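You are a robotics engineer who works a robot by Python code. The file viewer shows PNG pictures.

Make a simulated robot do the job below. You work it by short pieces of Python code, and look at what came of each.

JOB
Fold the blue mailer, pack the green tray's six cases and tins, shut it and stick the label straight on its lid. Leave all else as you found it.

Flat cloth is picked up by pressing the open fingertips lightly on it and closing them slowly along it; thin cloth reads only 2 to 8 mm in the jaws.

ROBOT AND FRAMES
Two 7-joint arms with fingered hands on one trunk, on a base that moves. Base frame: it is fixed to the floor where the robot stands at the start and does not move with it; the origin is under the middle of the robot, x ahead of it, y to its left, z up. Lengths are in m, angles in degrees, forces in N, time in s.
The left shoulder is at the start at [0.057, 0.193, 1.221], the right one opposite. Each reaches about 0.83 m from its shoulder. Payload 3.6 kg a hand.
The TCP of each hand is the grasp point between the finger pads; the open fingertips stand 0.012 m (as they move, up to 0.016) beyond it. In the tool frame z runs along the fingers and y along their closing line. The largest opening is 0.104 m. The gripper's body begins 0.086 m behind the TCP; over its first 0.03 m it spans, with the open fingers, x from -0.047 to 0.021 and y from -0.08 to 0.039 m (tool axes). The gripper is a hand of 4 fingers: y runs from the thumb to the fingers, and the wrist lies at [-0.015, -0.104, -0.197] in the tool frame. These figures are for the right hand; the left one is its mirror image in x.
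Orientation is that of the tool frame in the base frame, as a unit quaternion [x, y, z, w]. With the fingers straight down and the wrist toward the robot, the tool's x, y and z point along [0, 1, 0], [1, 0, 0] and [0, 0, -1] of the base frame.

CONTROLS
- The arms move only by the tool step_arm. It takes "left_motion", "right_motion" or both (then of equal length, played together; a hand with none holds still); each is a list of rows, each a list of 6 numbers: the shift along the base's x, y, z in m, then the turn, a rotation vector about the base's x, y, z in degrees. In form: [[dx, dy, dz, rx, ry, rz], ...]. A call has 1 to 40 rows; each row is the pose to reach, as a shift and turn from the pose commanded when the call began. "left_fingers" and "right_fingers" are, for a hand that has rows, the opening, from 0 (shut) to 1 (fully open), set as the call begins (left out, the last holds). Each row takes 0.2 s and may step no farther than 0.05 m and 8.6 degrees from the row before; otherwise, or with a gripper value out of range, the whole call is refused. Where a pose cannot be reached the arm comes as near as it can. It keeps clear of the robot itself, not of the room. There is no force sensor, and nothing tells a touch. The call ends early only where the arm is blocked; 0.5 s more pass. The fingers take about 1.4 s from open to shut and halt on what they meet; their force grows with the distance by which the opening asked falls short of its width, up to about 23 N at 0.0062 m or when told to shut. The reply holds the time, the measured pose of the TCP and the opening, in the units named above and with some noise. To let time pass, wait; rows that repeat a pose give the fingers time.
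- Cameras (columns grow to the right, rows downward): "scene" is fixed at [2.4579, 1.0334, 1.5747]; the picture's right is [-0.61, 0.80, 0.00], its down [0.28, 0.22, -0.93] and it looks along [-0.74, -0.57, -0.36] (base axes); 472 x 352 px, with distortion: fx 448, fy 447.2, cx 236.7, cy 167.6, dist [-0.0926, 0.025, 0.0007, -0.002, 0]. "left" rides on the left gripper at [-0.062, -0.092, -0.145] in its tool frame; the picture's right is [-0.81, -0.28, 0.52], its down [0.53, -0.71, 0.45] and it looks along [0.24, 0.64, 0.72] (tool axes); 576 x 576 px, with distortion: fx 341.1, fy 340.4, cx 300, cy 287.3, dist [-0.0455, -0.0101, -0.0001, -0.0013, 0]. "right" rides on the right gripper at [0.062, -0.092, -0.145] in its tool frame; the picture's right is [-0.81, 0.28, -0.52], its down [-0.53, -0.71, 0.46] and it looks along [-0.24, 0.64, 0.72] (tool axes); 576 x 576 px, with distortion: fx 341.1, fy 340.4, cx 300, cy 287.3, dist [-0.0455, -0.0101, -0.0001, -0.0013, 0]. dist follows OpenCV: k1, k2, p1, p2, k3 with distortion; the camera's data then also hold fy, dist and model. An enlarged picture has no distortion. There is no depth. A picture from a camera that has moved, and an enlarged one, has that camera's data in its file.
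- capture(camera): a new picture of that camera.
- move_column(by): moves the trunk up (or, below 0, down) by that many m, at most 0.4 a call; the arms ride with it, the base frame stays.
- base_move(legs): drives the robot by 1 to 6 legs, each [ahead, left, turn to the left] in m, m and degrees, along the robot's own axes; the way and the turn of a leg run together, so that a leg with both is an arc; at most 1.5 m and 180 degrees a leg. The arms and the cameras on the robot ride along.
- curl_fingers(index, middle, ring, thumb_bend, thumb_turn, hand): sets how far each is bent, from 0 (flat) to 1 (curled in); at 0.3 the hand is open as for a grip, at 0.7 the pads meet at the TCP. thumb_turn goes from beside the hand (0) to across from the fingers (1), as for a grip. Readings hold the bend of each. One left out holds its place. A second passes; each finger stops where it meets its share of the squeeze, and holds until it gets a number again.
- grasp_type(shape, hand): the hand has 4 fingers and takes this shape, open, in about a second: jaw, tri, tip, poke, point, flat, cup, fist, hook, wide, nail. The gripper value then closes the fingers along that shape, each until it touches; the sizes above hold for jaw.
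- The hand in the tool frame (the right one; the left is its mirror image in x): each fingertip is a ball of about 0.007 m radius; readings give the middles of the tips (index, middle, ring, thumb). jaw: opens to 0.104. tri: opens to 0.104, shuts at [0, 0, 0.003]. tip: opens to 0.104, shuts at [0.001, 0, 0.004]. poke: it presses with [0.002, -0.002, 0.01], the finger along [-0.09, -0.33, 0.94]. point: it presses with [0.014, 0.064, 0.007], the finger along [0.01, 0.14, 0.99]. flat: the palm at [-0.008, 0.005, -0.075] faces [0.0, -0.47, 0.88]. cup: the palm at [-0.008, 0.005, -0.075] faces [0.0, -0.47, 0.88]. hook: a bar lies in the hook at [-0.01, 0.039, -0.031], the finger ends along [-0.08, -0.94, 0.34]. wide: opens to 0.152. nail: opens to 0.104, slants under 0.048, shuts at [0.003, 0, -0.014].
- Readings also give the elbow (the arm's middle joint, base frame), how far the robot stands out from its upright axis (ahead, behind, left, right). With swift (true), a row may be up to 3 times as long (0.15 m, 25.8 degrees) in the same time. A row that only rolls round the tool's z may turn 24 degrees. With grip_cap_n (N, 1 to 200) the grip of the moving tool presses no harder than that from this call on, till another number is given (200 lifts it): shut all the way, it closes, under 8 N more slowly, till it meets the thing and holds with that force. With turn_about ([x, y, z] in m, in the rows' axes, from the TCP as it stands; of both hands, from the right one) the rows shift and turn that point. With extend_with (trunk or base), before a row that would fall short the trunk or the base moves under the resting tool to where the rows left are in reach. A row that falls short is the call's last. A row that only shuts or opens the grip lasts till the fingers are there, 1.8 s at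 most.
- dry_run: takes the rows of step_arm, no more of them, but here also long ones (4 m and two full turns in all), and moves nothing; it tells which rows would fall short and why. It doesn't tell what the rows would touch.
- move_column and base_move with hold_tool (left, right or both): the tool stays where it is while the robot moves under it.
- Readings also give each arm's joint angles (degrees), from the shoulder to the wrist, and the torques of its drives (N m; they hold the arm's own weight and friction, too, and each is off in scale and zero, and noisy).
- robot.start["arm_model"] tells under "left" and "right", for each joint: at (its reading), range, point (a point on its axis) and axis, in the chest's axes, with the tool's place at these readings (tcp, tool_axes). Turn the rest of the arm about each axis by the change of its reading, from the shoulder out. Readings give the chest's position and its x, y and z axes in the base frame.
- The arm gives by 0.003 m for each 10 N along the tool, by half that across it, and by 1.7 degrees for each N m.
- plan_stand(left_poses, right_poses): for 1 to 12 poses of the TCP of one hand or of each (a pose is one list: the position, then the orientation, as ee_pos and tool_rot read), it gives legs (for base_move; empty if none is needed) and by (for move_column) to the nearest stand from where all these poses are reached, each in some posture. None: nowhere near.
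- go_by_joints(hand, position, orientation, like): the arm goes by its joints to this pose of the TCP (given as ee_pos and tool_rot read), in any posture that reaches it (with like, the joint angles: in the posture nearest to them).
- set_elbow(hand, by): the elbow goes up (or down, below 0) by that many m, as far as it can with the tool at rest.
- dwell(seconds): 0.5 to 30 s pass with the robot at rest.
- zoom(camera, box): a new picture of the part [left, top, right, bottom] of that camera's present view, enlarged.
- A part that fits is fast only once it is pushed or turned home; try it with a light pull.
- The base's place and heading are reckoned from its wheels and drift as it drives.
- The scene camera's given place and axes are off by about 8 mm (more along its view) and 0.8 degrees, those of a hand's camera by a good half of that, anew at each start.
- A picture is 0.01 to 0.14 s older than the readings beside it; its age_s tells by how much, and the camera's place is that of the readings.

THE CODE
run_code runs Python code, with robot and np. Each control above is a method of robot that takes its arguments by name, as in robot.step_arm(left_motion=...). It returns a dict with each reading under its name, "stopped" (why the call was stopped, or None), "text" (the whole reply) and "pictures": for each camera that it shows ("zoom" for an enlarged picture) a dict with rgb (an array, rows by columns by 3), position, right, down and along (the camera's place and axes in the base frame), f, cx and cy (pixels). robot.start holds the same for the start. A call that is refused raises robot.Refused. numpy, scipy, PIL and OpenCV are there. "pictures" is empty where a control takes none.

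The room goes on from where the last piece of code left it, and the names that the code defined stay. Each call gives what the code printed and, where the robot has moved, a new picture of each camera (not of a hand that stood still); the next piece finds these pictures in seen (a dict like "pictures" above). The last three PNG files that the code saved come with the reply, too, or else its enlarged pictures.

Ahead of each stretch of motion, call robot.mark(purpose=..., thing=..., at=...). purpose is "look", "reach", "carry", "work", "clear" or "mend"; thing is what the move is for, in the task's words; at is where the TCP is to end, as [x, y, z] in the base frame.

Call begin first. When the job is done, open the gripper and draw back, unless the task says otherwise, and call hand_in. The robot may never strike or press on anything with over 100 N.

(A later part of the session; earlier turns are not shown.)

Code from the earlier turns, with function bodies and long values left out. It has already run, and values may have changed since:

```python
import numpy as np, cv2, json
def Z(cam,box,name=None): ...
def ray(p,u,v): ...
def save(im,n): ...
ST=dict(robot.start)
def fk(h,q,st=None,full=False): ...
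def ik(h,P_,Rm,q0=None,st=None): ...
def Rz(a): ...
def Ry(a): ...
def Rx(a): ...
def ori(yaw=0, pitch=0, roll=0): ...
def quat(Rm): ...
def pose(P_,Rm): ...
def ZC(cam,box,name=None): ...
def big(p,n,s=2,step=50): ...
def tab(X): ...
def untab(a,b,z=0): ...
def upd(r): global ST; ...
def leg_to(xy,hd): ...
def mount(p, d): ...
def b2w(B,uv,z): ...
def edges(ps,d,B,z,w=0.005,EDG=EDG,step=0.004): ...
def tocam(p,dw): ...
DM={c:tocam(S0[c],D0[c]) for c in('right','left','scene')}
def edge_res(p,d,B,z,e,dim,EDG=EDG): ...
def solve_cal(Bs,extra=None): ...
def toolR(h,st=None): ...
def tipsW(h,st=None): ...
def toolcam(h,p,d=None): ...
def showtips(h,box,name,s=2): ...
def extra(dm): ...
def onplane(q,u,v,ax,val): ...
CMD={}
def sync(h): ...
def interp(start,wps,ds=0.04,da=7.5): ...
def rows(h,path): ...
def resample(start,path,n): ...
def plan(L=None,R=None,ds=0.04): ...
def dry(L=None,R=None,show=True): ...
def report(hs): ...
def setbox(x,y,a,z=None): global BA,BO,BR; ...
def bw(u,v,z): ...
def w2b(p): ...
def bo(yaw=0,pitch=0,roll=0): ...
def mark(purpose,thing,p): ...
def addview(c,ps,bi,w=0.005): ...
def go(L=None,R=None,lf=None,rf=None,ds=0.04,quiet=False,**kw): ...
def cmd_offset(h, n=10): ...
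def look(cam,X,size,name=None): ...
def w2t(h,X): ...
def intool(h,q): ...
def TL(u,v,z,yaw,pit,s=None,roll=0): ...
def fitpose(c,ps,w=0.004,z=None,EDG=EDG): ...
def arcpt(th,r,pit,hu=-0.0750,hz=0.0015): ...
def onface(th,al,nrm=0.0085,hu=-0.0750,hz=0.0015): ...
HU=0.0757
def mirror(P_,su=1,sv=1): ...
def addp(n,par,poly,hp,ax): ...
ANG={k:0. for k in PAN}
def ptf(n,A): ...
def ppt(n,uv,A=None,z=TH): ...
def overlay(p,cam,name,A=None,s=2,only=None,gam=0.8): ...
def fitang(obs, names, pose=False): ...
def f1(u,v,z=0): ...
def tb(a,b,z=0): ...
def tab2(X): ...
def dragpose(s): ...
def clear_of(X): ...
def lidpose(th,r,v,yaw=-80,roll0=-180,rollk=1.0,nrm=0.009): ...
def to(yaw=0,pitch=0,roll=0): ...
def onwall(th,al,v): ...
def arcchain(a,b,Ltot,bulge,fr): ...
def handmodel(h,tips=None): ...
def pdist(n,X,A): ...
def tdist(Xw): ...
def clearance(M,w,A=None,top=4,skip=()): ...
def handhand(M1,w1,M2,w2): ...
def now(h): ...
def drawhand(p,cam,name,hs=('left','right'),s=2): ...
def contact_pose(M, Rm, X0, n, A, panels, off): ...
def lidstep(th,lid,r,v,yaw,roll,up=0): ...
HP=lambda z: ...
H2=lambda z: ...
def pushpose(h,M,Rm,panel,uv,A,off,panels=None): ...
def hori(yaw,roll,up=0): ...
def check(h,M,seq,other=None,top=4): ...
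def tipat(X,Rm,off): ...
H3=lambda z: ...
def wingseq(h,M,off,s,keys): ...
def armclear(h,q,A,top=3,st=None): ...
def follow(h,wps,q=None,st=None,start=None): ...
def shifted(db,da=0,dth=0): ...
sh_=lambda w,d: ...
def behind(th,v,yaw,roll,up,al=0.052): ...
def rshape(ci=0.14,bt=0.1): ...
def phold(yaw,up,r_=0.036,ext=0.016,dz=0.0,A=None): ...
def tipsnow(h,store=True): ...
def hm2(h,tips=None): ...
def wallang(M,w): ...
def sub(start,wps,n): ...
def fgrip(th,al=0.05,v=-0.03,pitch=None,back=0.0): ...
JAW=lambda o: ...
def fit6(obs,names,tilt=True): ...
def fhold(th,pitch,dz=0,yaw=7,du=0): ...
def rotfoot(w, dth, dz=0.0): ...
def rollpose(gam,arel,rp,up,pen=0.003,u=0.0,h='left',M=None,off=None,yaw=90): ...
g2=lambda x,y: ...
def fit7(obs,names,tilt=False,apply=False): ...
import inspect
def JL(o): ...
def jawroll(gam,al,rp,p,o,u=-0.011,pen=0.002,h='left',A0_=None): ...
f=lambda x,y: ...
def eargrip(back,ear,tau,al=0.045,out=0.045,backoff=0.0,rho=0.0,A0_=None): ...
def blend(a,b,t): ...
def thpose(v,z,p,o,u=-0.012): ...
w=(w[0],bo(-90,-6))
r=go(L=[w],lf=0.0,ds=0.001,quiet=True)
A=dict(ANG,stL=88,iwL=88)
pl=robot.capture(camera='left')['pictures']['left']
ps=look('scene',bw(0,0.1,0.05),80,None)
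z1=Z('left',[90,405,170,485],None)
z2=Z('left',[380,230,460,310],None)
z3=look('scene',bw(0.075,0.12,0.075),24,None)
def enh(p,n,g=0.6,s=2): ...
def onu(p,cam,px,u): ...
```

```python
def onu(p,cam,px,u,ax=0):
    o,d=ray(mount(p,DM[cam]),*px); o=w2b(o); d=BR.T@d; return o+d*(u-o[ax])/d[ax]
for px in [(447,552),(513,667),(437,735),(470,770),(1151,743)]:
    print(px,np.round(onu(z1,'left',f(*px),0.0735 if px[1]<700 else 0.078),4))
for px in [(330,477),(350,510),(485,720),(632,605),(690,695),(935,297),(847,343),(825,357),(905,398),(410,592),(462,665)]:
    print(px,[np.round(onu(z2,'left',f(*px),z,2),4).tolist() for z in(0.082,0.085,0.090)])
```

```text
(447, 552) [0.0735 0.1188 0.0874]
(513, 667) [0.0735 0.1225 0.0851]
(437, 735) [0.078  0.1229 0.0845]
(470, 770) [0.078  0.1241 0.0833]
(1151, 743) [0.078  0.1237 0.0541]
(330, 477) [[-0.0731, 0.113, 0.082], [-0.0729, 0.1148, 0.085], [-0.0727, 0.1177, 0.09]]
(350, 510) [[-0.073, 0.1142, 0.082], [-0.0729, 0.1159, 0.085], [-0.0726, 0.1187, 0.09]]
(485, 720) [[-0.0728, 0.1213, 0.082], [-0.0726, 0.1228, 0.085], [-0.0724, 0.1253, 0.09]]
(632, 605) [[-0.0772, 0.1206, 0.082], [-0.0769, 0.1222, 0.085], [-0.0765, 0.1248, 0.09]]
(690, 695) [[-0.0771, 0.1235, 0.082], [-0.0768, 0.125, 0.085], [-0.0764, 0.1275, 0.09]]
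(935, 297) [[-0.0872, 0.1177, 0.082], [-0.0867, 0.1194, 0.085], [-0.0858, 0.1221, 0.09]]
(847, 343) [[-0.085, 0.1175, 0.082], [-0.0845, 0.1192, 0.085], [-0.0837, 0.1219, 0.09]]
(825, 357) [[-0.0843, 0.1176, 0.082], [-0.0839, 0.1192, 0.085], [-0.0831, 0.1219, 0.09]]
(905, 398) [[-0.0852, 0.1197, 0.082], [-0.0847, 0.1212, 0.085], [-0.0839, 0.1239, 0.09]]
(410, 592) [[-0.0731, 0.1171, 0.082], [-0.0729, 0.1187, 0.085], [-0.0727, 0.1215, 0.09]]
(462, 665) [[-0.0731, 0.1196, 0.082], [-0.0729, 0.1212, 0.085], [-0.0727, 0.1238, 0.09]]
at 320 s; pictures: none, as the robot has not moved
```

```python
setbox(*bw(0,0.004,0)[:2],BA)
ANG.update(stL=58,iwL=102,owL=89)
c=CMD['right']; MLn=hm2('left'); wl=now('left')
up1=(c[0]-c[1][:,2]*0.012,c[1]); up2=(c[0]-c[1][:,2]*0.03+np.array([0,0,0.02]),c[1])
gF=fgrip(84,0.056,-0.045,pitch=-4); preF=(gF[0]+np.array([0,0,0.05]),gF[1])
wps=[up1+(0.004,),up2+(0.015,),(bw(-0.02,-0.105,0.125),blend(c[1],gF[1],0.45)),(bw(-0.065,-0.06,0.125),blend(c[1],gF[1],0.9)),preF]
M=hm2('right',JAW(0.55))
for p in interp(c,wps,0.04): print(np.round(w2b(p[0]),3),clearance(M,p,dict(ANG,back=85),2),handhand(M,p,MLn,wl))
print(handhand(M,gF,MLn,wl),clearance(M,gF))
t=dry(R=wps+[gF])
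if t.startswith('every'):
    mark('reach','front wall of the mailer',gF[0])
    go(R=wps,rf=0.55)
    r=go(L=[CMD['left']],quiet=True) if False else None
    print(np.round(w2b(tipsW('left')),4).tolist(),ST['left_opening'])
    pr=robot.capture(camera='right')['pictures']['right']; overlay(pr,'right','a.png')
    z1=look('right',bw(0,0.10,0.04),230,None); enh(z1,'b.png')
    pl=robot.capture(camera='left')['pictures']['left']; overlay(pl,'left','c.png')
```

```text
[ 0.031 -0.139  0.052] [(25.3, 'ebR', 'indexT'), (29.1, 'owR', 'ringT')] (134, 'cam', 'palm')
[ 0.029 -0.14   0.056] [(25.2, 'ebR', 'indexT'), (32.7, 'owR', 'ringT')] (137, 'cam', 'palm')
[ 0.028 -0.141  0.059] [(25.2, 'ebR', 'indexT'), (36.2, 'owR', 'ringT')] (140, 'cam', 'palm')
[ 0.025 -0.142  0.071] [(24.8, 'ebR', 'indexT'), (45.0, 'dfR', 'index7')] (143, 'thumb5', 'middle3')
[ 0.023 -0.143  0.083] [(25.1, 'ebR', 'indexT'), (41.8, 'dfR', 'index7')] (144, 'thumb6', 'middle3')
[ 0.02  -0.145  0.095] [(29.0, 'ebR', 'middleT'), (39.8, 'dfR', 'index7')] (147, 'thumb6', 'middle3')
[ 0.012 -0.137  0.101] [(23.9, 'ebR', 'indexT'), (38.3, 'dfR', 'index7')] (142, 'thumb6', 'middle3')
[ 0.004 -0.129  0.107] [(23.3, 'ebR', 'indexT'), (40.3, 'dfR', 'index6')] (139, 'thumb6', 'middle3')
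[-0.004 -0.121  0.113] [(27.3, 'ebR', 'middleT'), (45.0, 'dfR', 'index6')] (137, 'thumb6', 'index2')
[-0.012 -0.113  0.119] [(33.9, 'ebR', 'middleT'), (50.1, 'dfR', 'index6')] (135, 'thumb6', 'index2')
[-0.02  -0.105  0.125] [(42.8, 'ebR', 'middleT'), (46.5, 'front', 'thumbT')] (134, 'thumbT', 'index2')
[-0.029 -0.096  0.125] [(39.6, 'front', 'thumbT'), (48.8, 'ebR', 'middle7')] (131, 'thumbT', 'index2')
[-0.038 -0.087  0.125] [(34.9, 'front', 'thumbT'), (54.2, 'efR', 'thumbT')] (129, 'thumbT', 'index2')
[-0.047 -0.078  0.125] [(32.7, 'front', 'thumbT'), (56.9, 'efR', 'thumbT')] (125, 'indexT', 'middle2')
[-0.056 -0.069  0.125] [(33.2, 'front', 'thumbT'), (61.6, 'efR', 'thumbT')] (114, 'indexT', 'middle2')
[-0.065 -0.06   0.125] [(35.7, 'front', 'thumbT'), (66.8, 'efR', 'ringT')] (104, 'index7', 'middle2')
[-0.082 -0.045  0.107] [(30.0, 'front', 'thumbT'), (57.6, 'efR', 'ringT')] (84, 'index7', 'index2')
(79, 'index4', 'middle3') [(24.4, 'front', 'thumbT'), (40.7, 'base', 'middleT'), (43.7, 'table', 'middleT'), (49.5, 'efR', 'ringT')]
every row is in reach
right t 323.4 box [-0.0829 -0.0453  0.1072] err mm [-1.3 -0.3  0. ] deg [-0.1 -0.3  0.1] open 0.0559 bend [0.48, 0.48, 0.48, 0.5, 1.0]
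   q [110.3, 39.0, -92.1, 129.0, 46.0, -76.3, 71.2] tau [14.29, 0.21, 7.02, 1.28, -0.58, 0.17, 0.04]
   tips [[0.0068, 0.0345, 0.0039], [-0.0115, 0.0363, 0.0038], [-0.0287, 0.0355, -0.0001], [0.0002, -0.0369, 0.0035]]
[[-0.0158, 0.0881, 0.0416], [0.0011, 0.0866, 0.0422], [0.0166, 0.0877, 0.0453], [-0.0102, 0.1234, 0.0474]] 0.0253
at 323 s; pictures: scene, right, a.png, b.png, c.png
```

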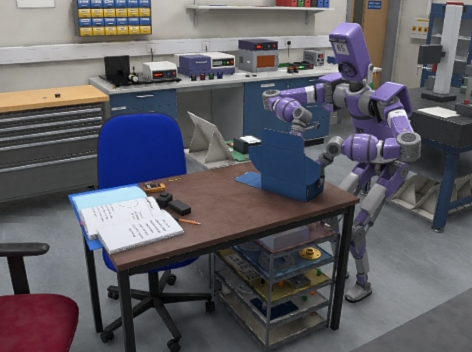

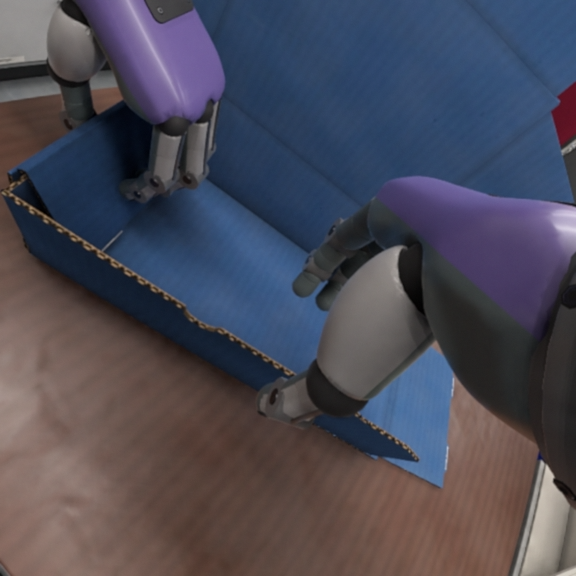

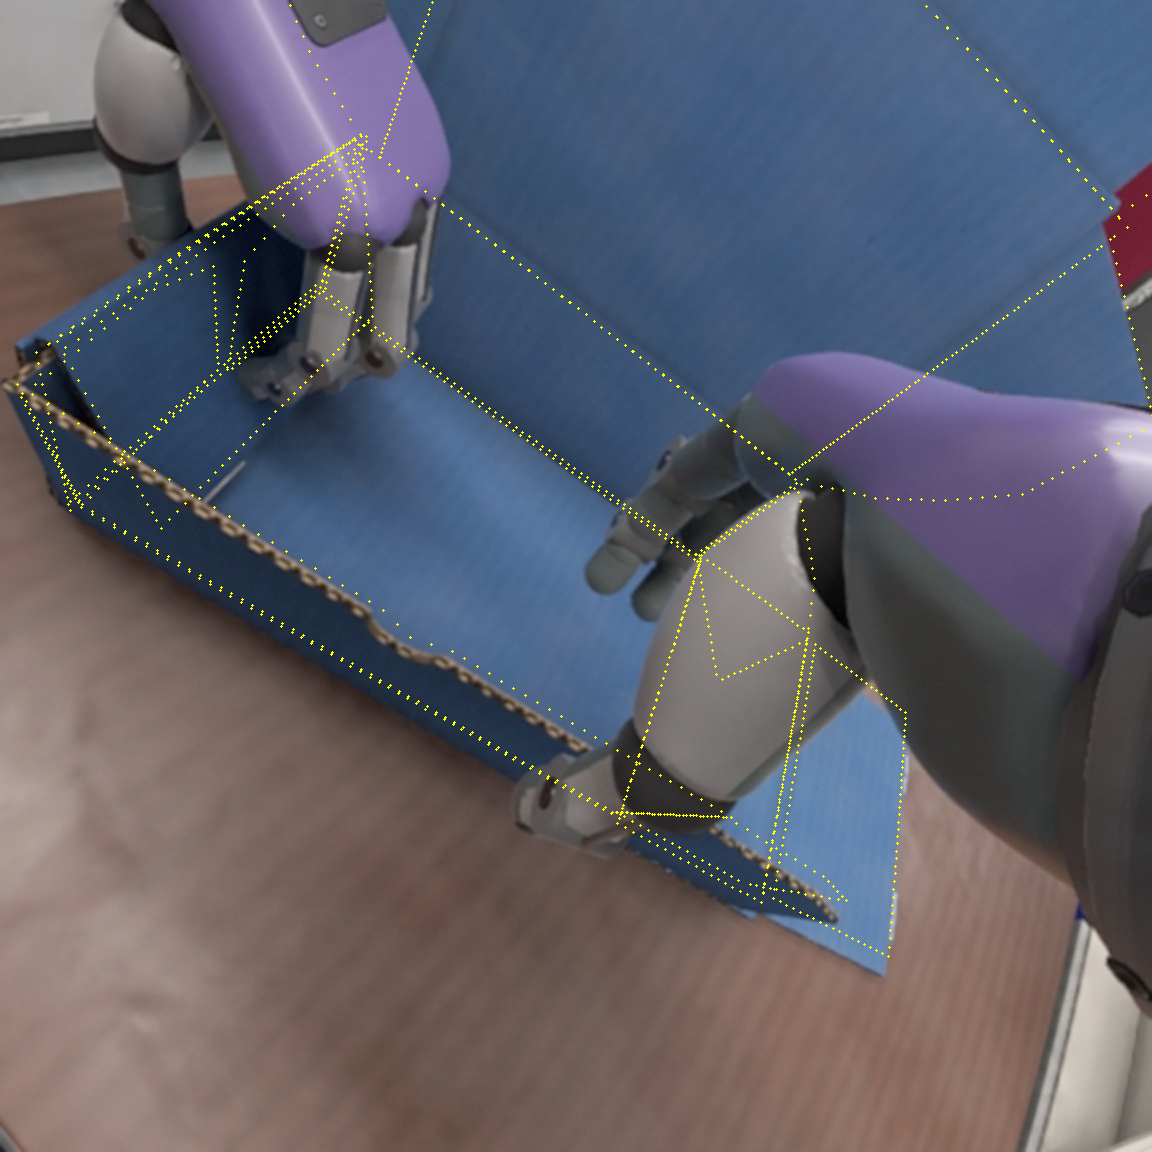

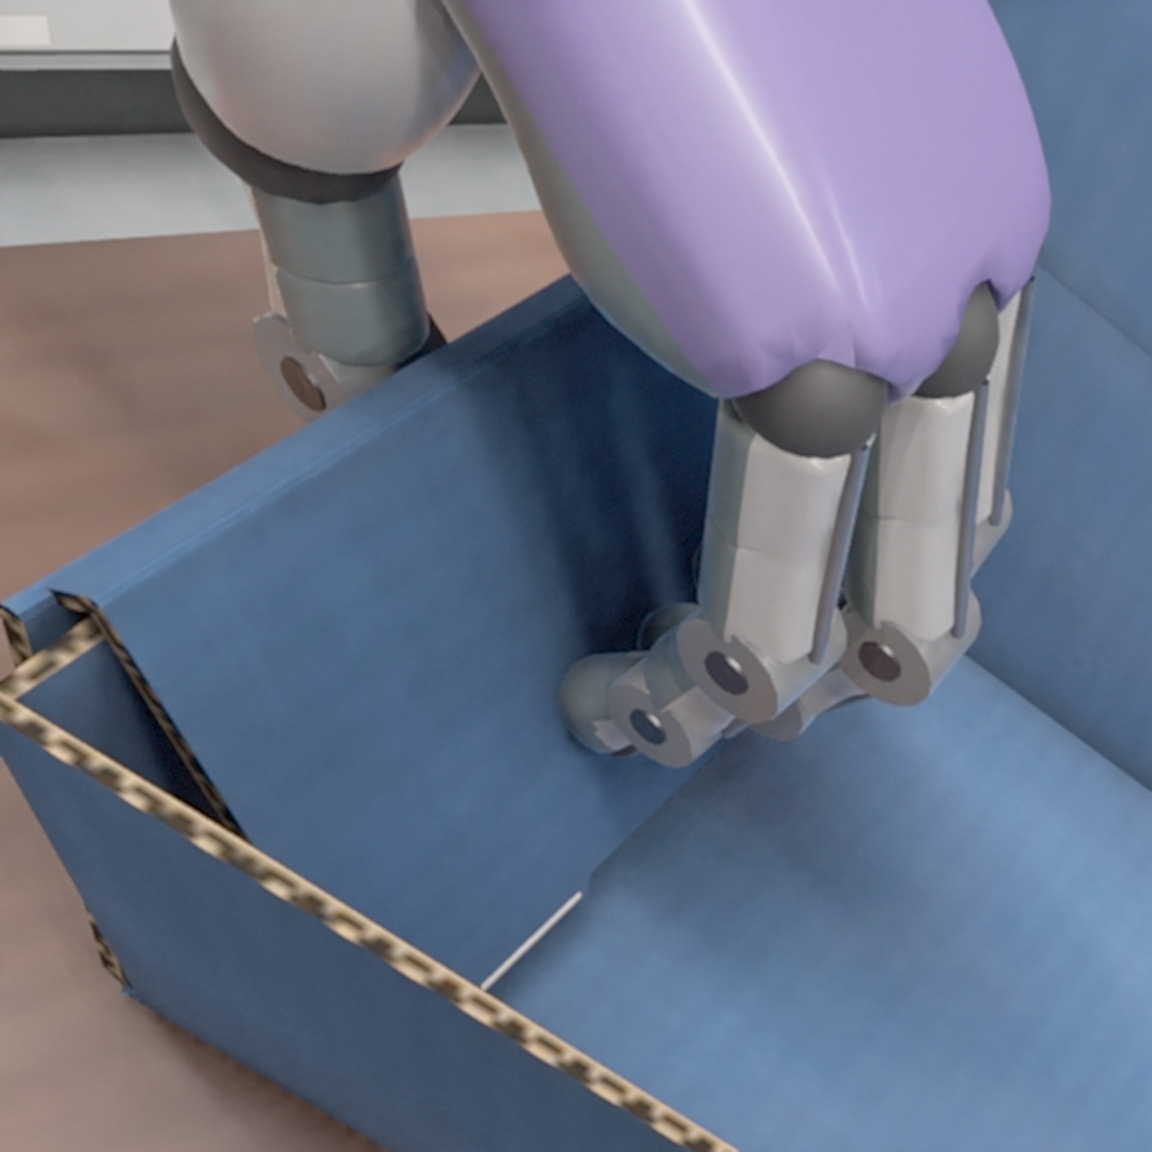

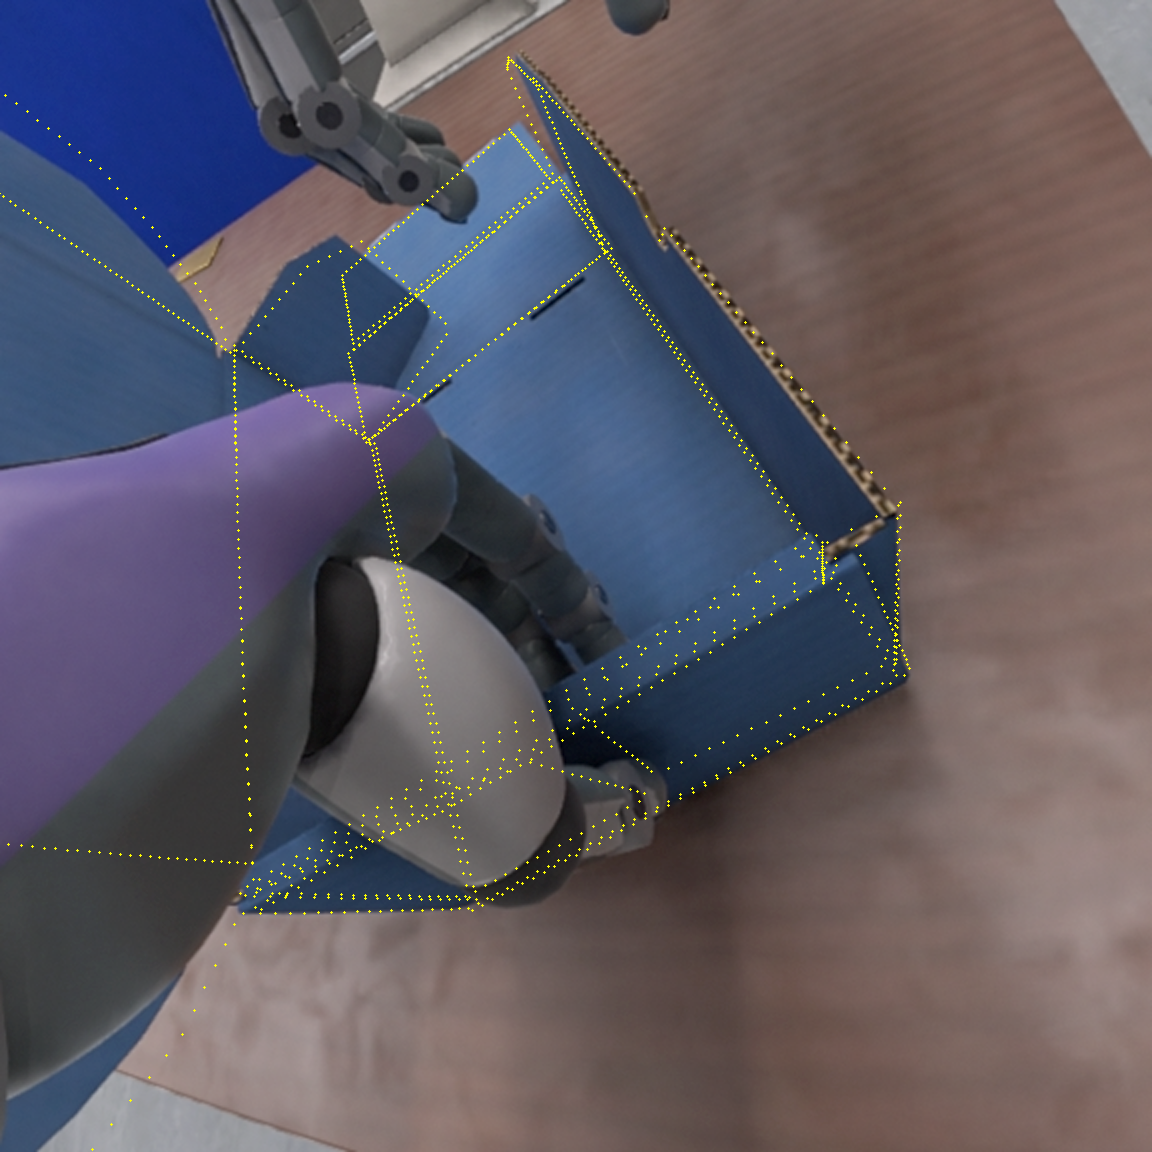

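```python
obs=[(pr,'right','efR',(-0.14,-0.1878),f(835,918)),(pr,'right','iwR',(-0.0712,-0.2857),f(885,975)),(pr,'right','front',(-0.1577,0.1153),f(6,383)),(pr,'right','front',(-0.0757,0.1153),f(66,508)),(pr,'right','owL',(-0.078,0.2005),f(19,347)),(pr,'right','lid',(0.3065,-0.1075),f(1120,206)),
(pl,'left','owL',(-0.078,0.2005),f(857,561)),(pl,'left','owL',(-0.078,0.1183),f(908,678)),(pl,'left','owL',(0.078,0.2005),f(241,909)),(pl,'left','front',(-0.1577,0.1153),f(895,515)),(pl,'left','efR',(-0.14,-0.1878),f(518,56)),(pl,'left','base',(-0.0406,-0.112,0.003),f(557,299)),(pl,'left','back',(0.157,-0.1153),f(226,350)),(pl,'left','ebR',(0.14,-0.1878),f(337,236))]
fit7(obs,['owL','front','back','ebR'],apply=True)
z2=look('right',bw(-0.03,0.088,0.006),70,None); enh(z2,'a.png')
z3=look('right',bw(-0.074,0.113,0.078),50,None); enh(z3,'b.png')
for px,u in [((580,895),-0.029),((595,870),-0.028),((240,830),-0.0725),((92,603),-0.0735),((55,592),-0.0735),((8,608),-0.078)]: print(px,np.round(onu(z1,'right',f(*px),u),4),np.round(onu(z1,'right',f(*px),0.003,2),4))
print(w2b(mount(z1,DM['right'])['position']))
```

```text
{'owL': 89.1, 'front': 81.4, 'back': 83.2, 'ebR': 54.4} pose [-1.9 -0.5 -1.4] res [3, 0, -1, -1, 4, -2, 6, -2, 6, -1, -2, 2, 1, -1, 2, 0, 0, 1, 2, -1, 1, 2, 1, 0, 0, 0, 0, -2]
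table [0.2209 0.4147 0.    ] 23.2
(580, 895) [-0.029   0.0835  0.0087] [-0.0258  0.0851  0.003 ]
(595, 870) [-0.028   0.0824  0.0165] [-0.02    0.0863  0.003 ]
(240, 830) [-0.0725  0.1041  0.052 ] [-0.049   0.1263  0.003 ]
(92, 603) [-0.0735  0.118   0.082 ] [-0.0297  0.1659  0.003 ]
(55, 592) [-0.0735  0.1224  0.0796] [-0.0316  0.1701  0.003 ]
(8, 608) [-0.078   0.1236  0.0792] [-0.0383  0.1715  0.003 ]
[-0.1714  0.011   0.2585]
at 323 s; pictures: a.png, b.png
```

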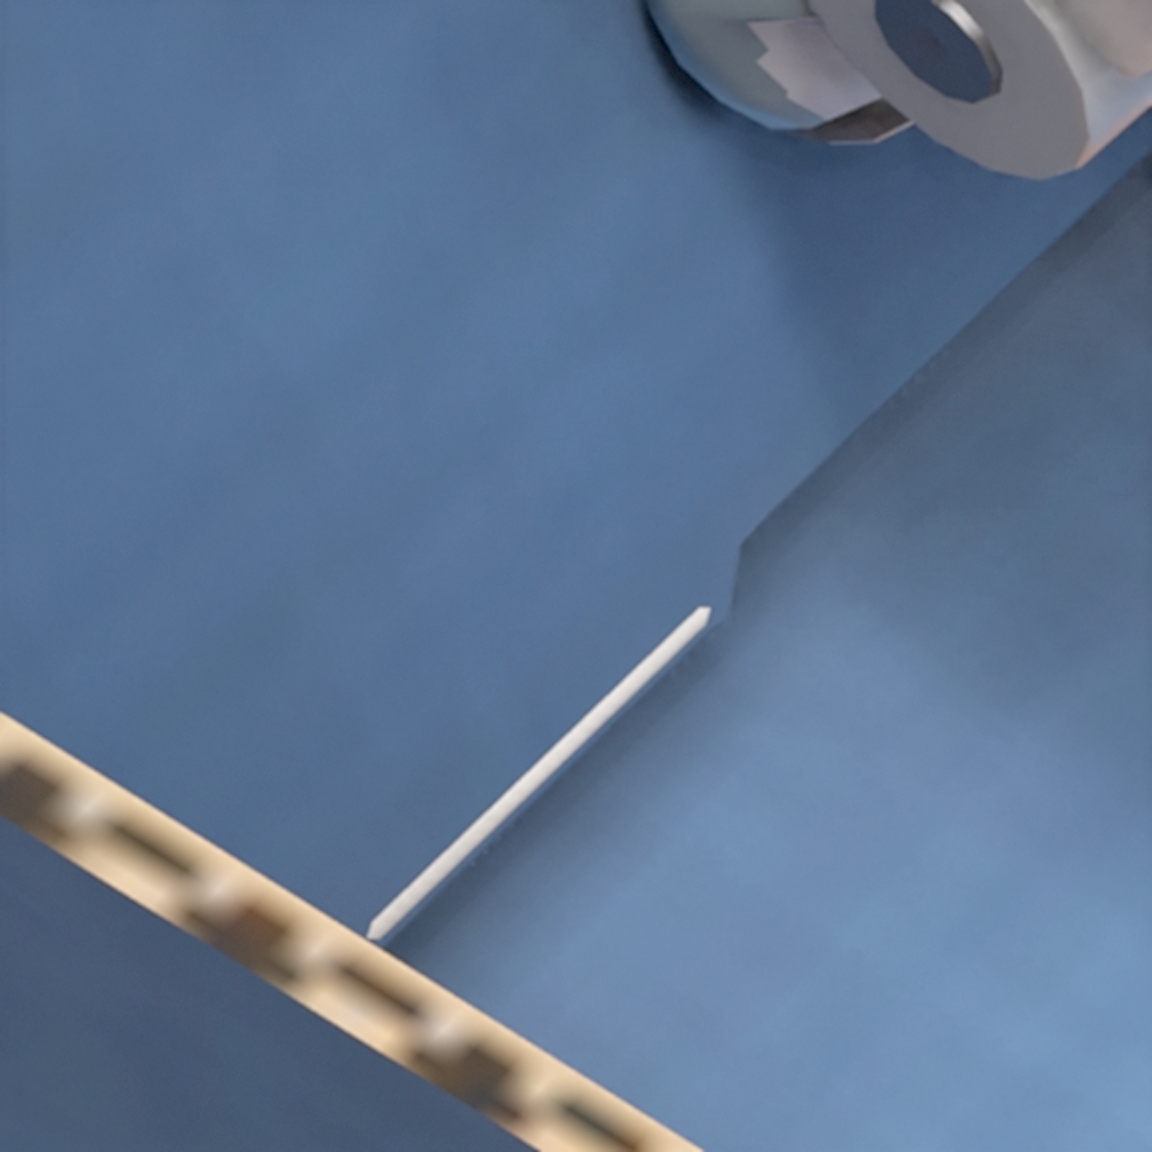

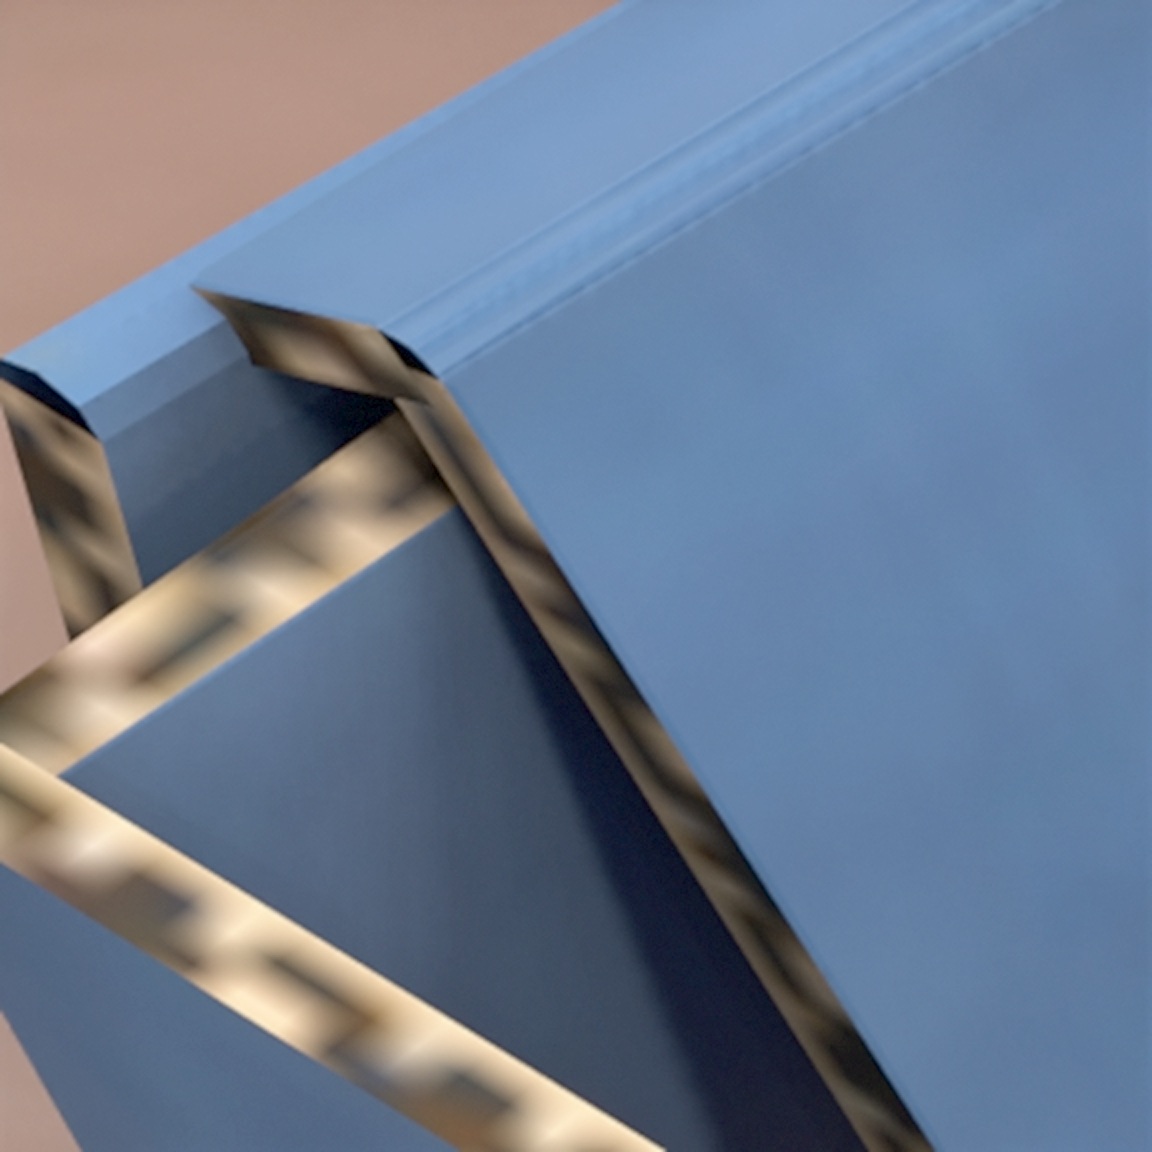

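```python
ANG.update(stL=58,iwL=100)
MLn=hm2('left'); wl=now('left'); M=hm2('right',JAW(0.55)); thumb=np.array(JAW(0.55)[3])
Rm=bo(0,0)
def thw(th,v,z=0.062,gap=0.0): return tipat(bw(-HU-0.0085-gap-(z-0.0015)/np.tan(np.radians(th)),v,z),Rm,thumb)
wps=[thw(81,-0.005,0.085,0.010),thw(81,0.012,0.064,0.005)+(0.015,),thw(86,0.012)+(0.004,),thw(92,0.012)+(0.003,)]
for w in wps: print(np.round(w2b(w[0]),3),clearance(M,w[:2],ANG,3),handhand(M,w[:2],MLn,wl))
t=dry(R=wps)
if t.startswith('every'):
    mark('work','front wall of the mailer',wps[-1][0])
    go(R=wps)
    print(np.round(w2b(tipsW('left')),4).tolist(),ST['left_opening'])
    pr=robot.capture(camera='right')['pictures']['right']; overlay(pr,'right','a.png')
    z1=look('right',bw(0,0.10,0.04),260,None); enh(z1,'b.png')
    pl=robot.capture(camera='left')['pictures']['left']; overlay(pl,'left','c.png')
```

```text
[-0.071 -0.005  0.088] [(12.1, 'front', 'thumbT'), (74.0, 'base', 'middleT'), (77.0, 'table', 'middleT')] (42, 'index6', 'index2')
[-0.062  0.012  0.067] [(5.3, 'front', 'thumbT'), (53.0, 'base', 'middleT'), (56.0, 'table', 'middleT')] (21, 'index5', 'middle3')
[-0.052  0.012  0.065] [(-4.9, 'front', 'thumbT'), (51.0, 'base', 'middleT'), (54.0, 'table', 'middleT')] (19, 'index5', 'middle3')
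[-0.045  0.012  0.065] [(-9.5, 'front', 'thumb6'), (51.0, 'base', 'middleT'), (54.0, 'table', 'middleT')] (20, 'index5', 'middle3')
every row is in reach
right t 325.8 box [-0.0478  0.0119  0.0655] err mm [-2.3 -0.1  0.5] deg [-0.  -0.2 -0. ] open 0.0617 bend [0.48, 0.48, 0.48, 0.45, 1.0]
   q [105.1, 26.1, -96.3, 120.5, 33.9, -77.3, 79.3] tau [15.8, -0.71, 7.74, 1.37, -1.37, 0.77, 0.15]
   tips [[0.0068, 0.0345, 0.0039], [-0.0115, 0.0363, 0.0038], [-0.0287, 0.0355, -0.0001], [-0.0022, -0.0401, 0.0031]]
[[-0.0169, 0.0912, 0.0428], [0.0009, 0.0911, 0.0438], [0.017, 0.0951, 0.0482], [-0.0121, 0.1283, 0.0487]] 0.0244
at 326 s; pictures: scene, right, a.png, b.png, c.png
```

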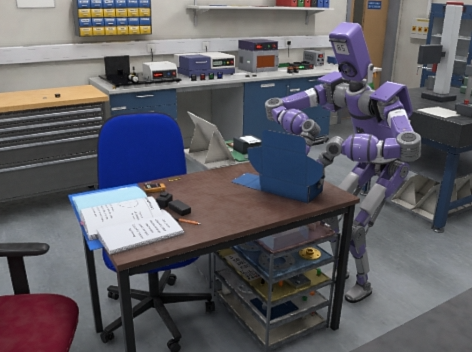

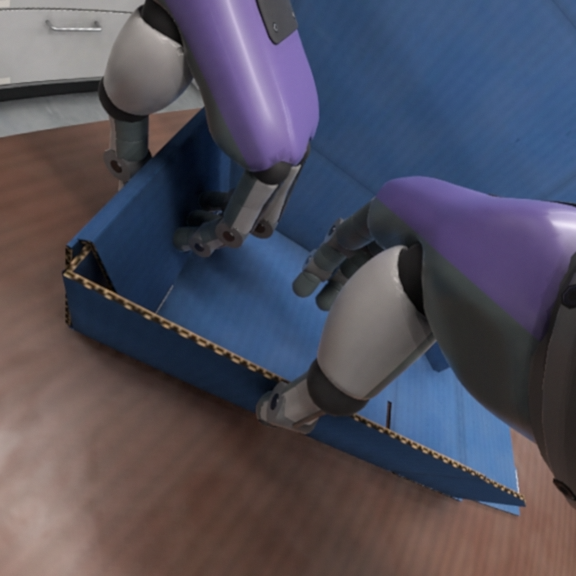

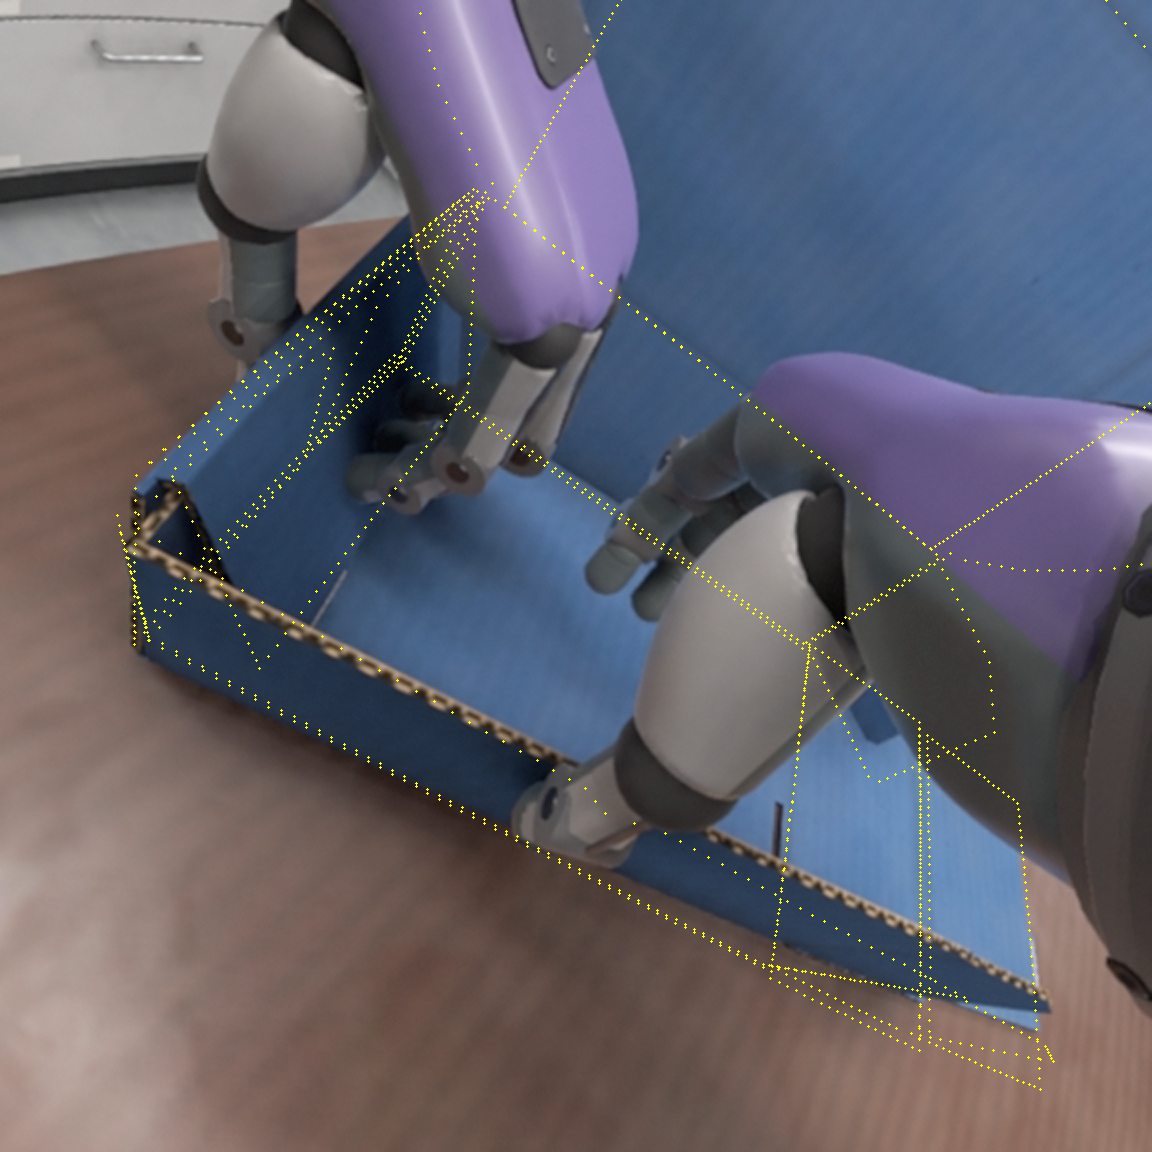

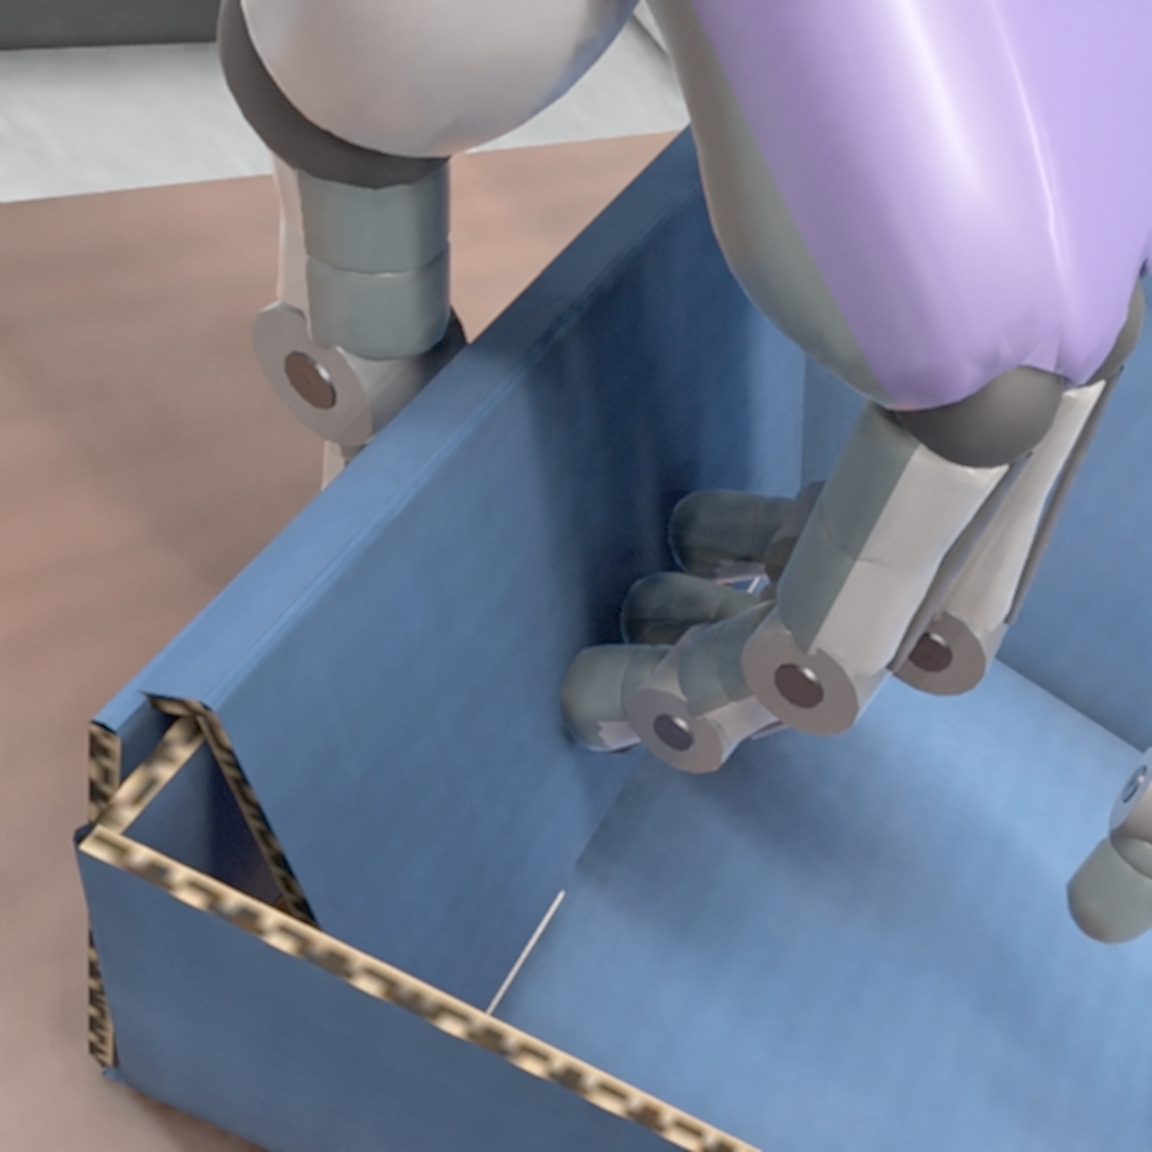

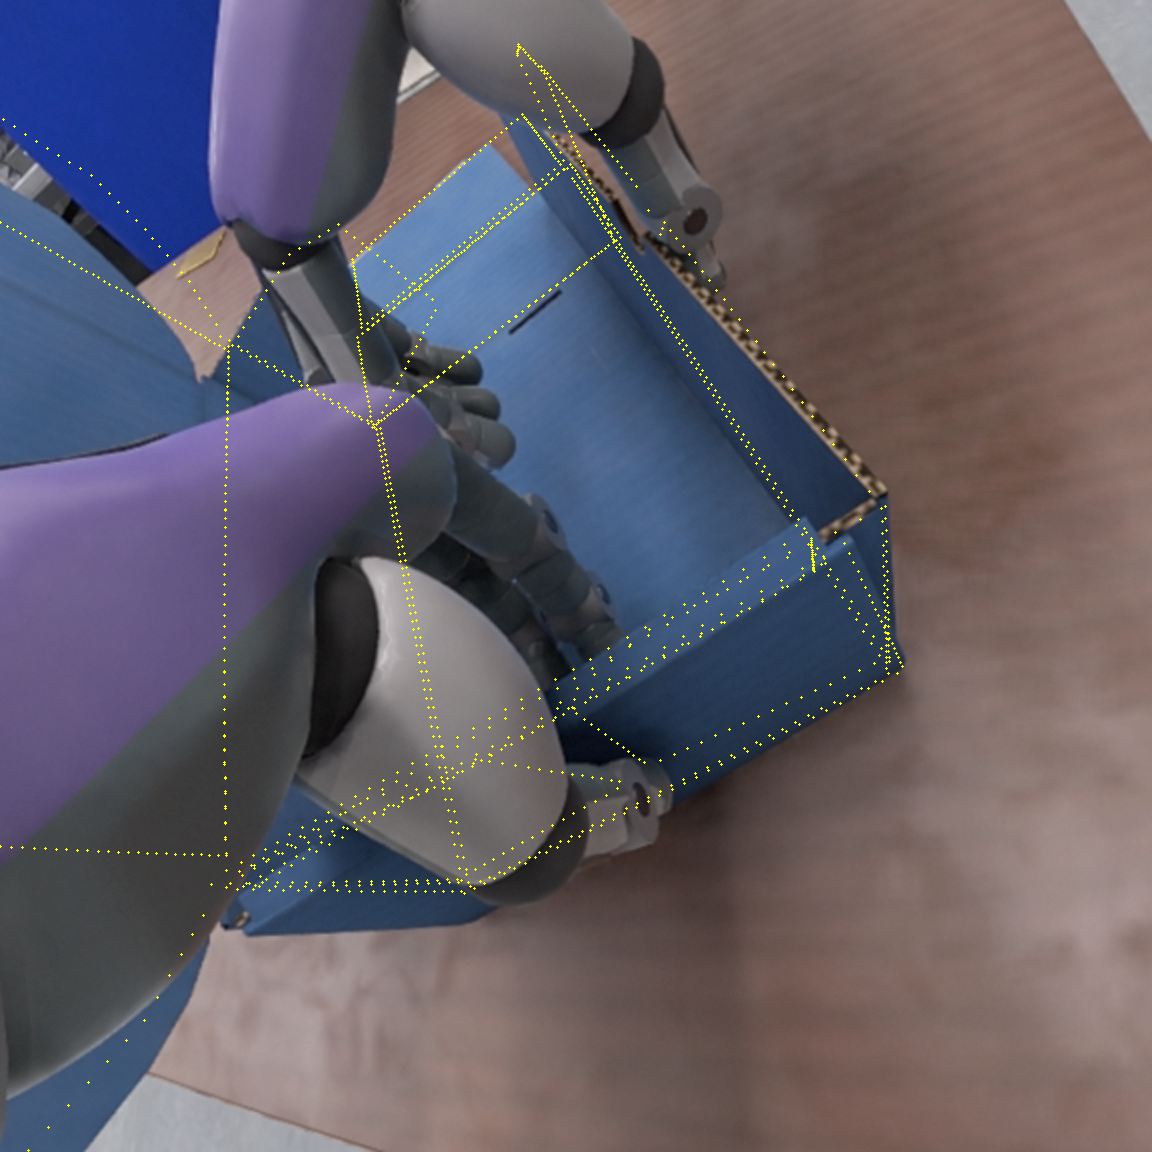

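```python
mark('mend','left inner wall and front ear of the mailer',CMD['left'][0])
wl_=sh_(CMD['left'],(0,-0.007,-0.001))
r=go(L=[wl_],lf=0.36,ds=0.002,quiet=True)
print(ST['time'],np.round(w2b(tipsW('left')),4).tolist(),ST['left_bend'],ST['left_opening'],np.round(BR.T@(np.array(ST['left_ee_pos'])-CMD['left'][0])*1000,1))
print(np.round(w2b(tipsW('right')),4).tolist(),ST['right_bend'])
pr=robot.capture(camera='right')['pictures']['right']; overlay(pr,'right','a.png')
z1=look('right',bw(0,0.10,0.04),260,None); enh(z1,'b.png')
pl=robot.capture(camera='left')['pictures']['left']; overlay(pl,'left','c.png')
```

```text
327.1 [[-0.016, 0.0752, 0.036], [0.0007, 0.0778, 0.0362], [0.0166, 0.0793, 0.0397], [-0.0124, 0.1309, 0.0424]] [0.54, 0.56, 0.57, 0.55, 1.0] 0.0398 [ 1.5 -0.1 -1.4]
[[-0.0116, 0.019, 0.0616], [-0.0098, 0.0007, 0.0616], [-0.0106, -0.0165, 0.0655], [-0.0778, 0.0137, 0.0623]] [0.48, 0.48, 0.48, 0.5, 0.99]
at 328 s; pictures: scene, right, left, a.png, b.png, c.png
```

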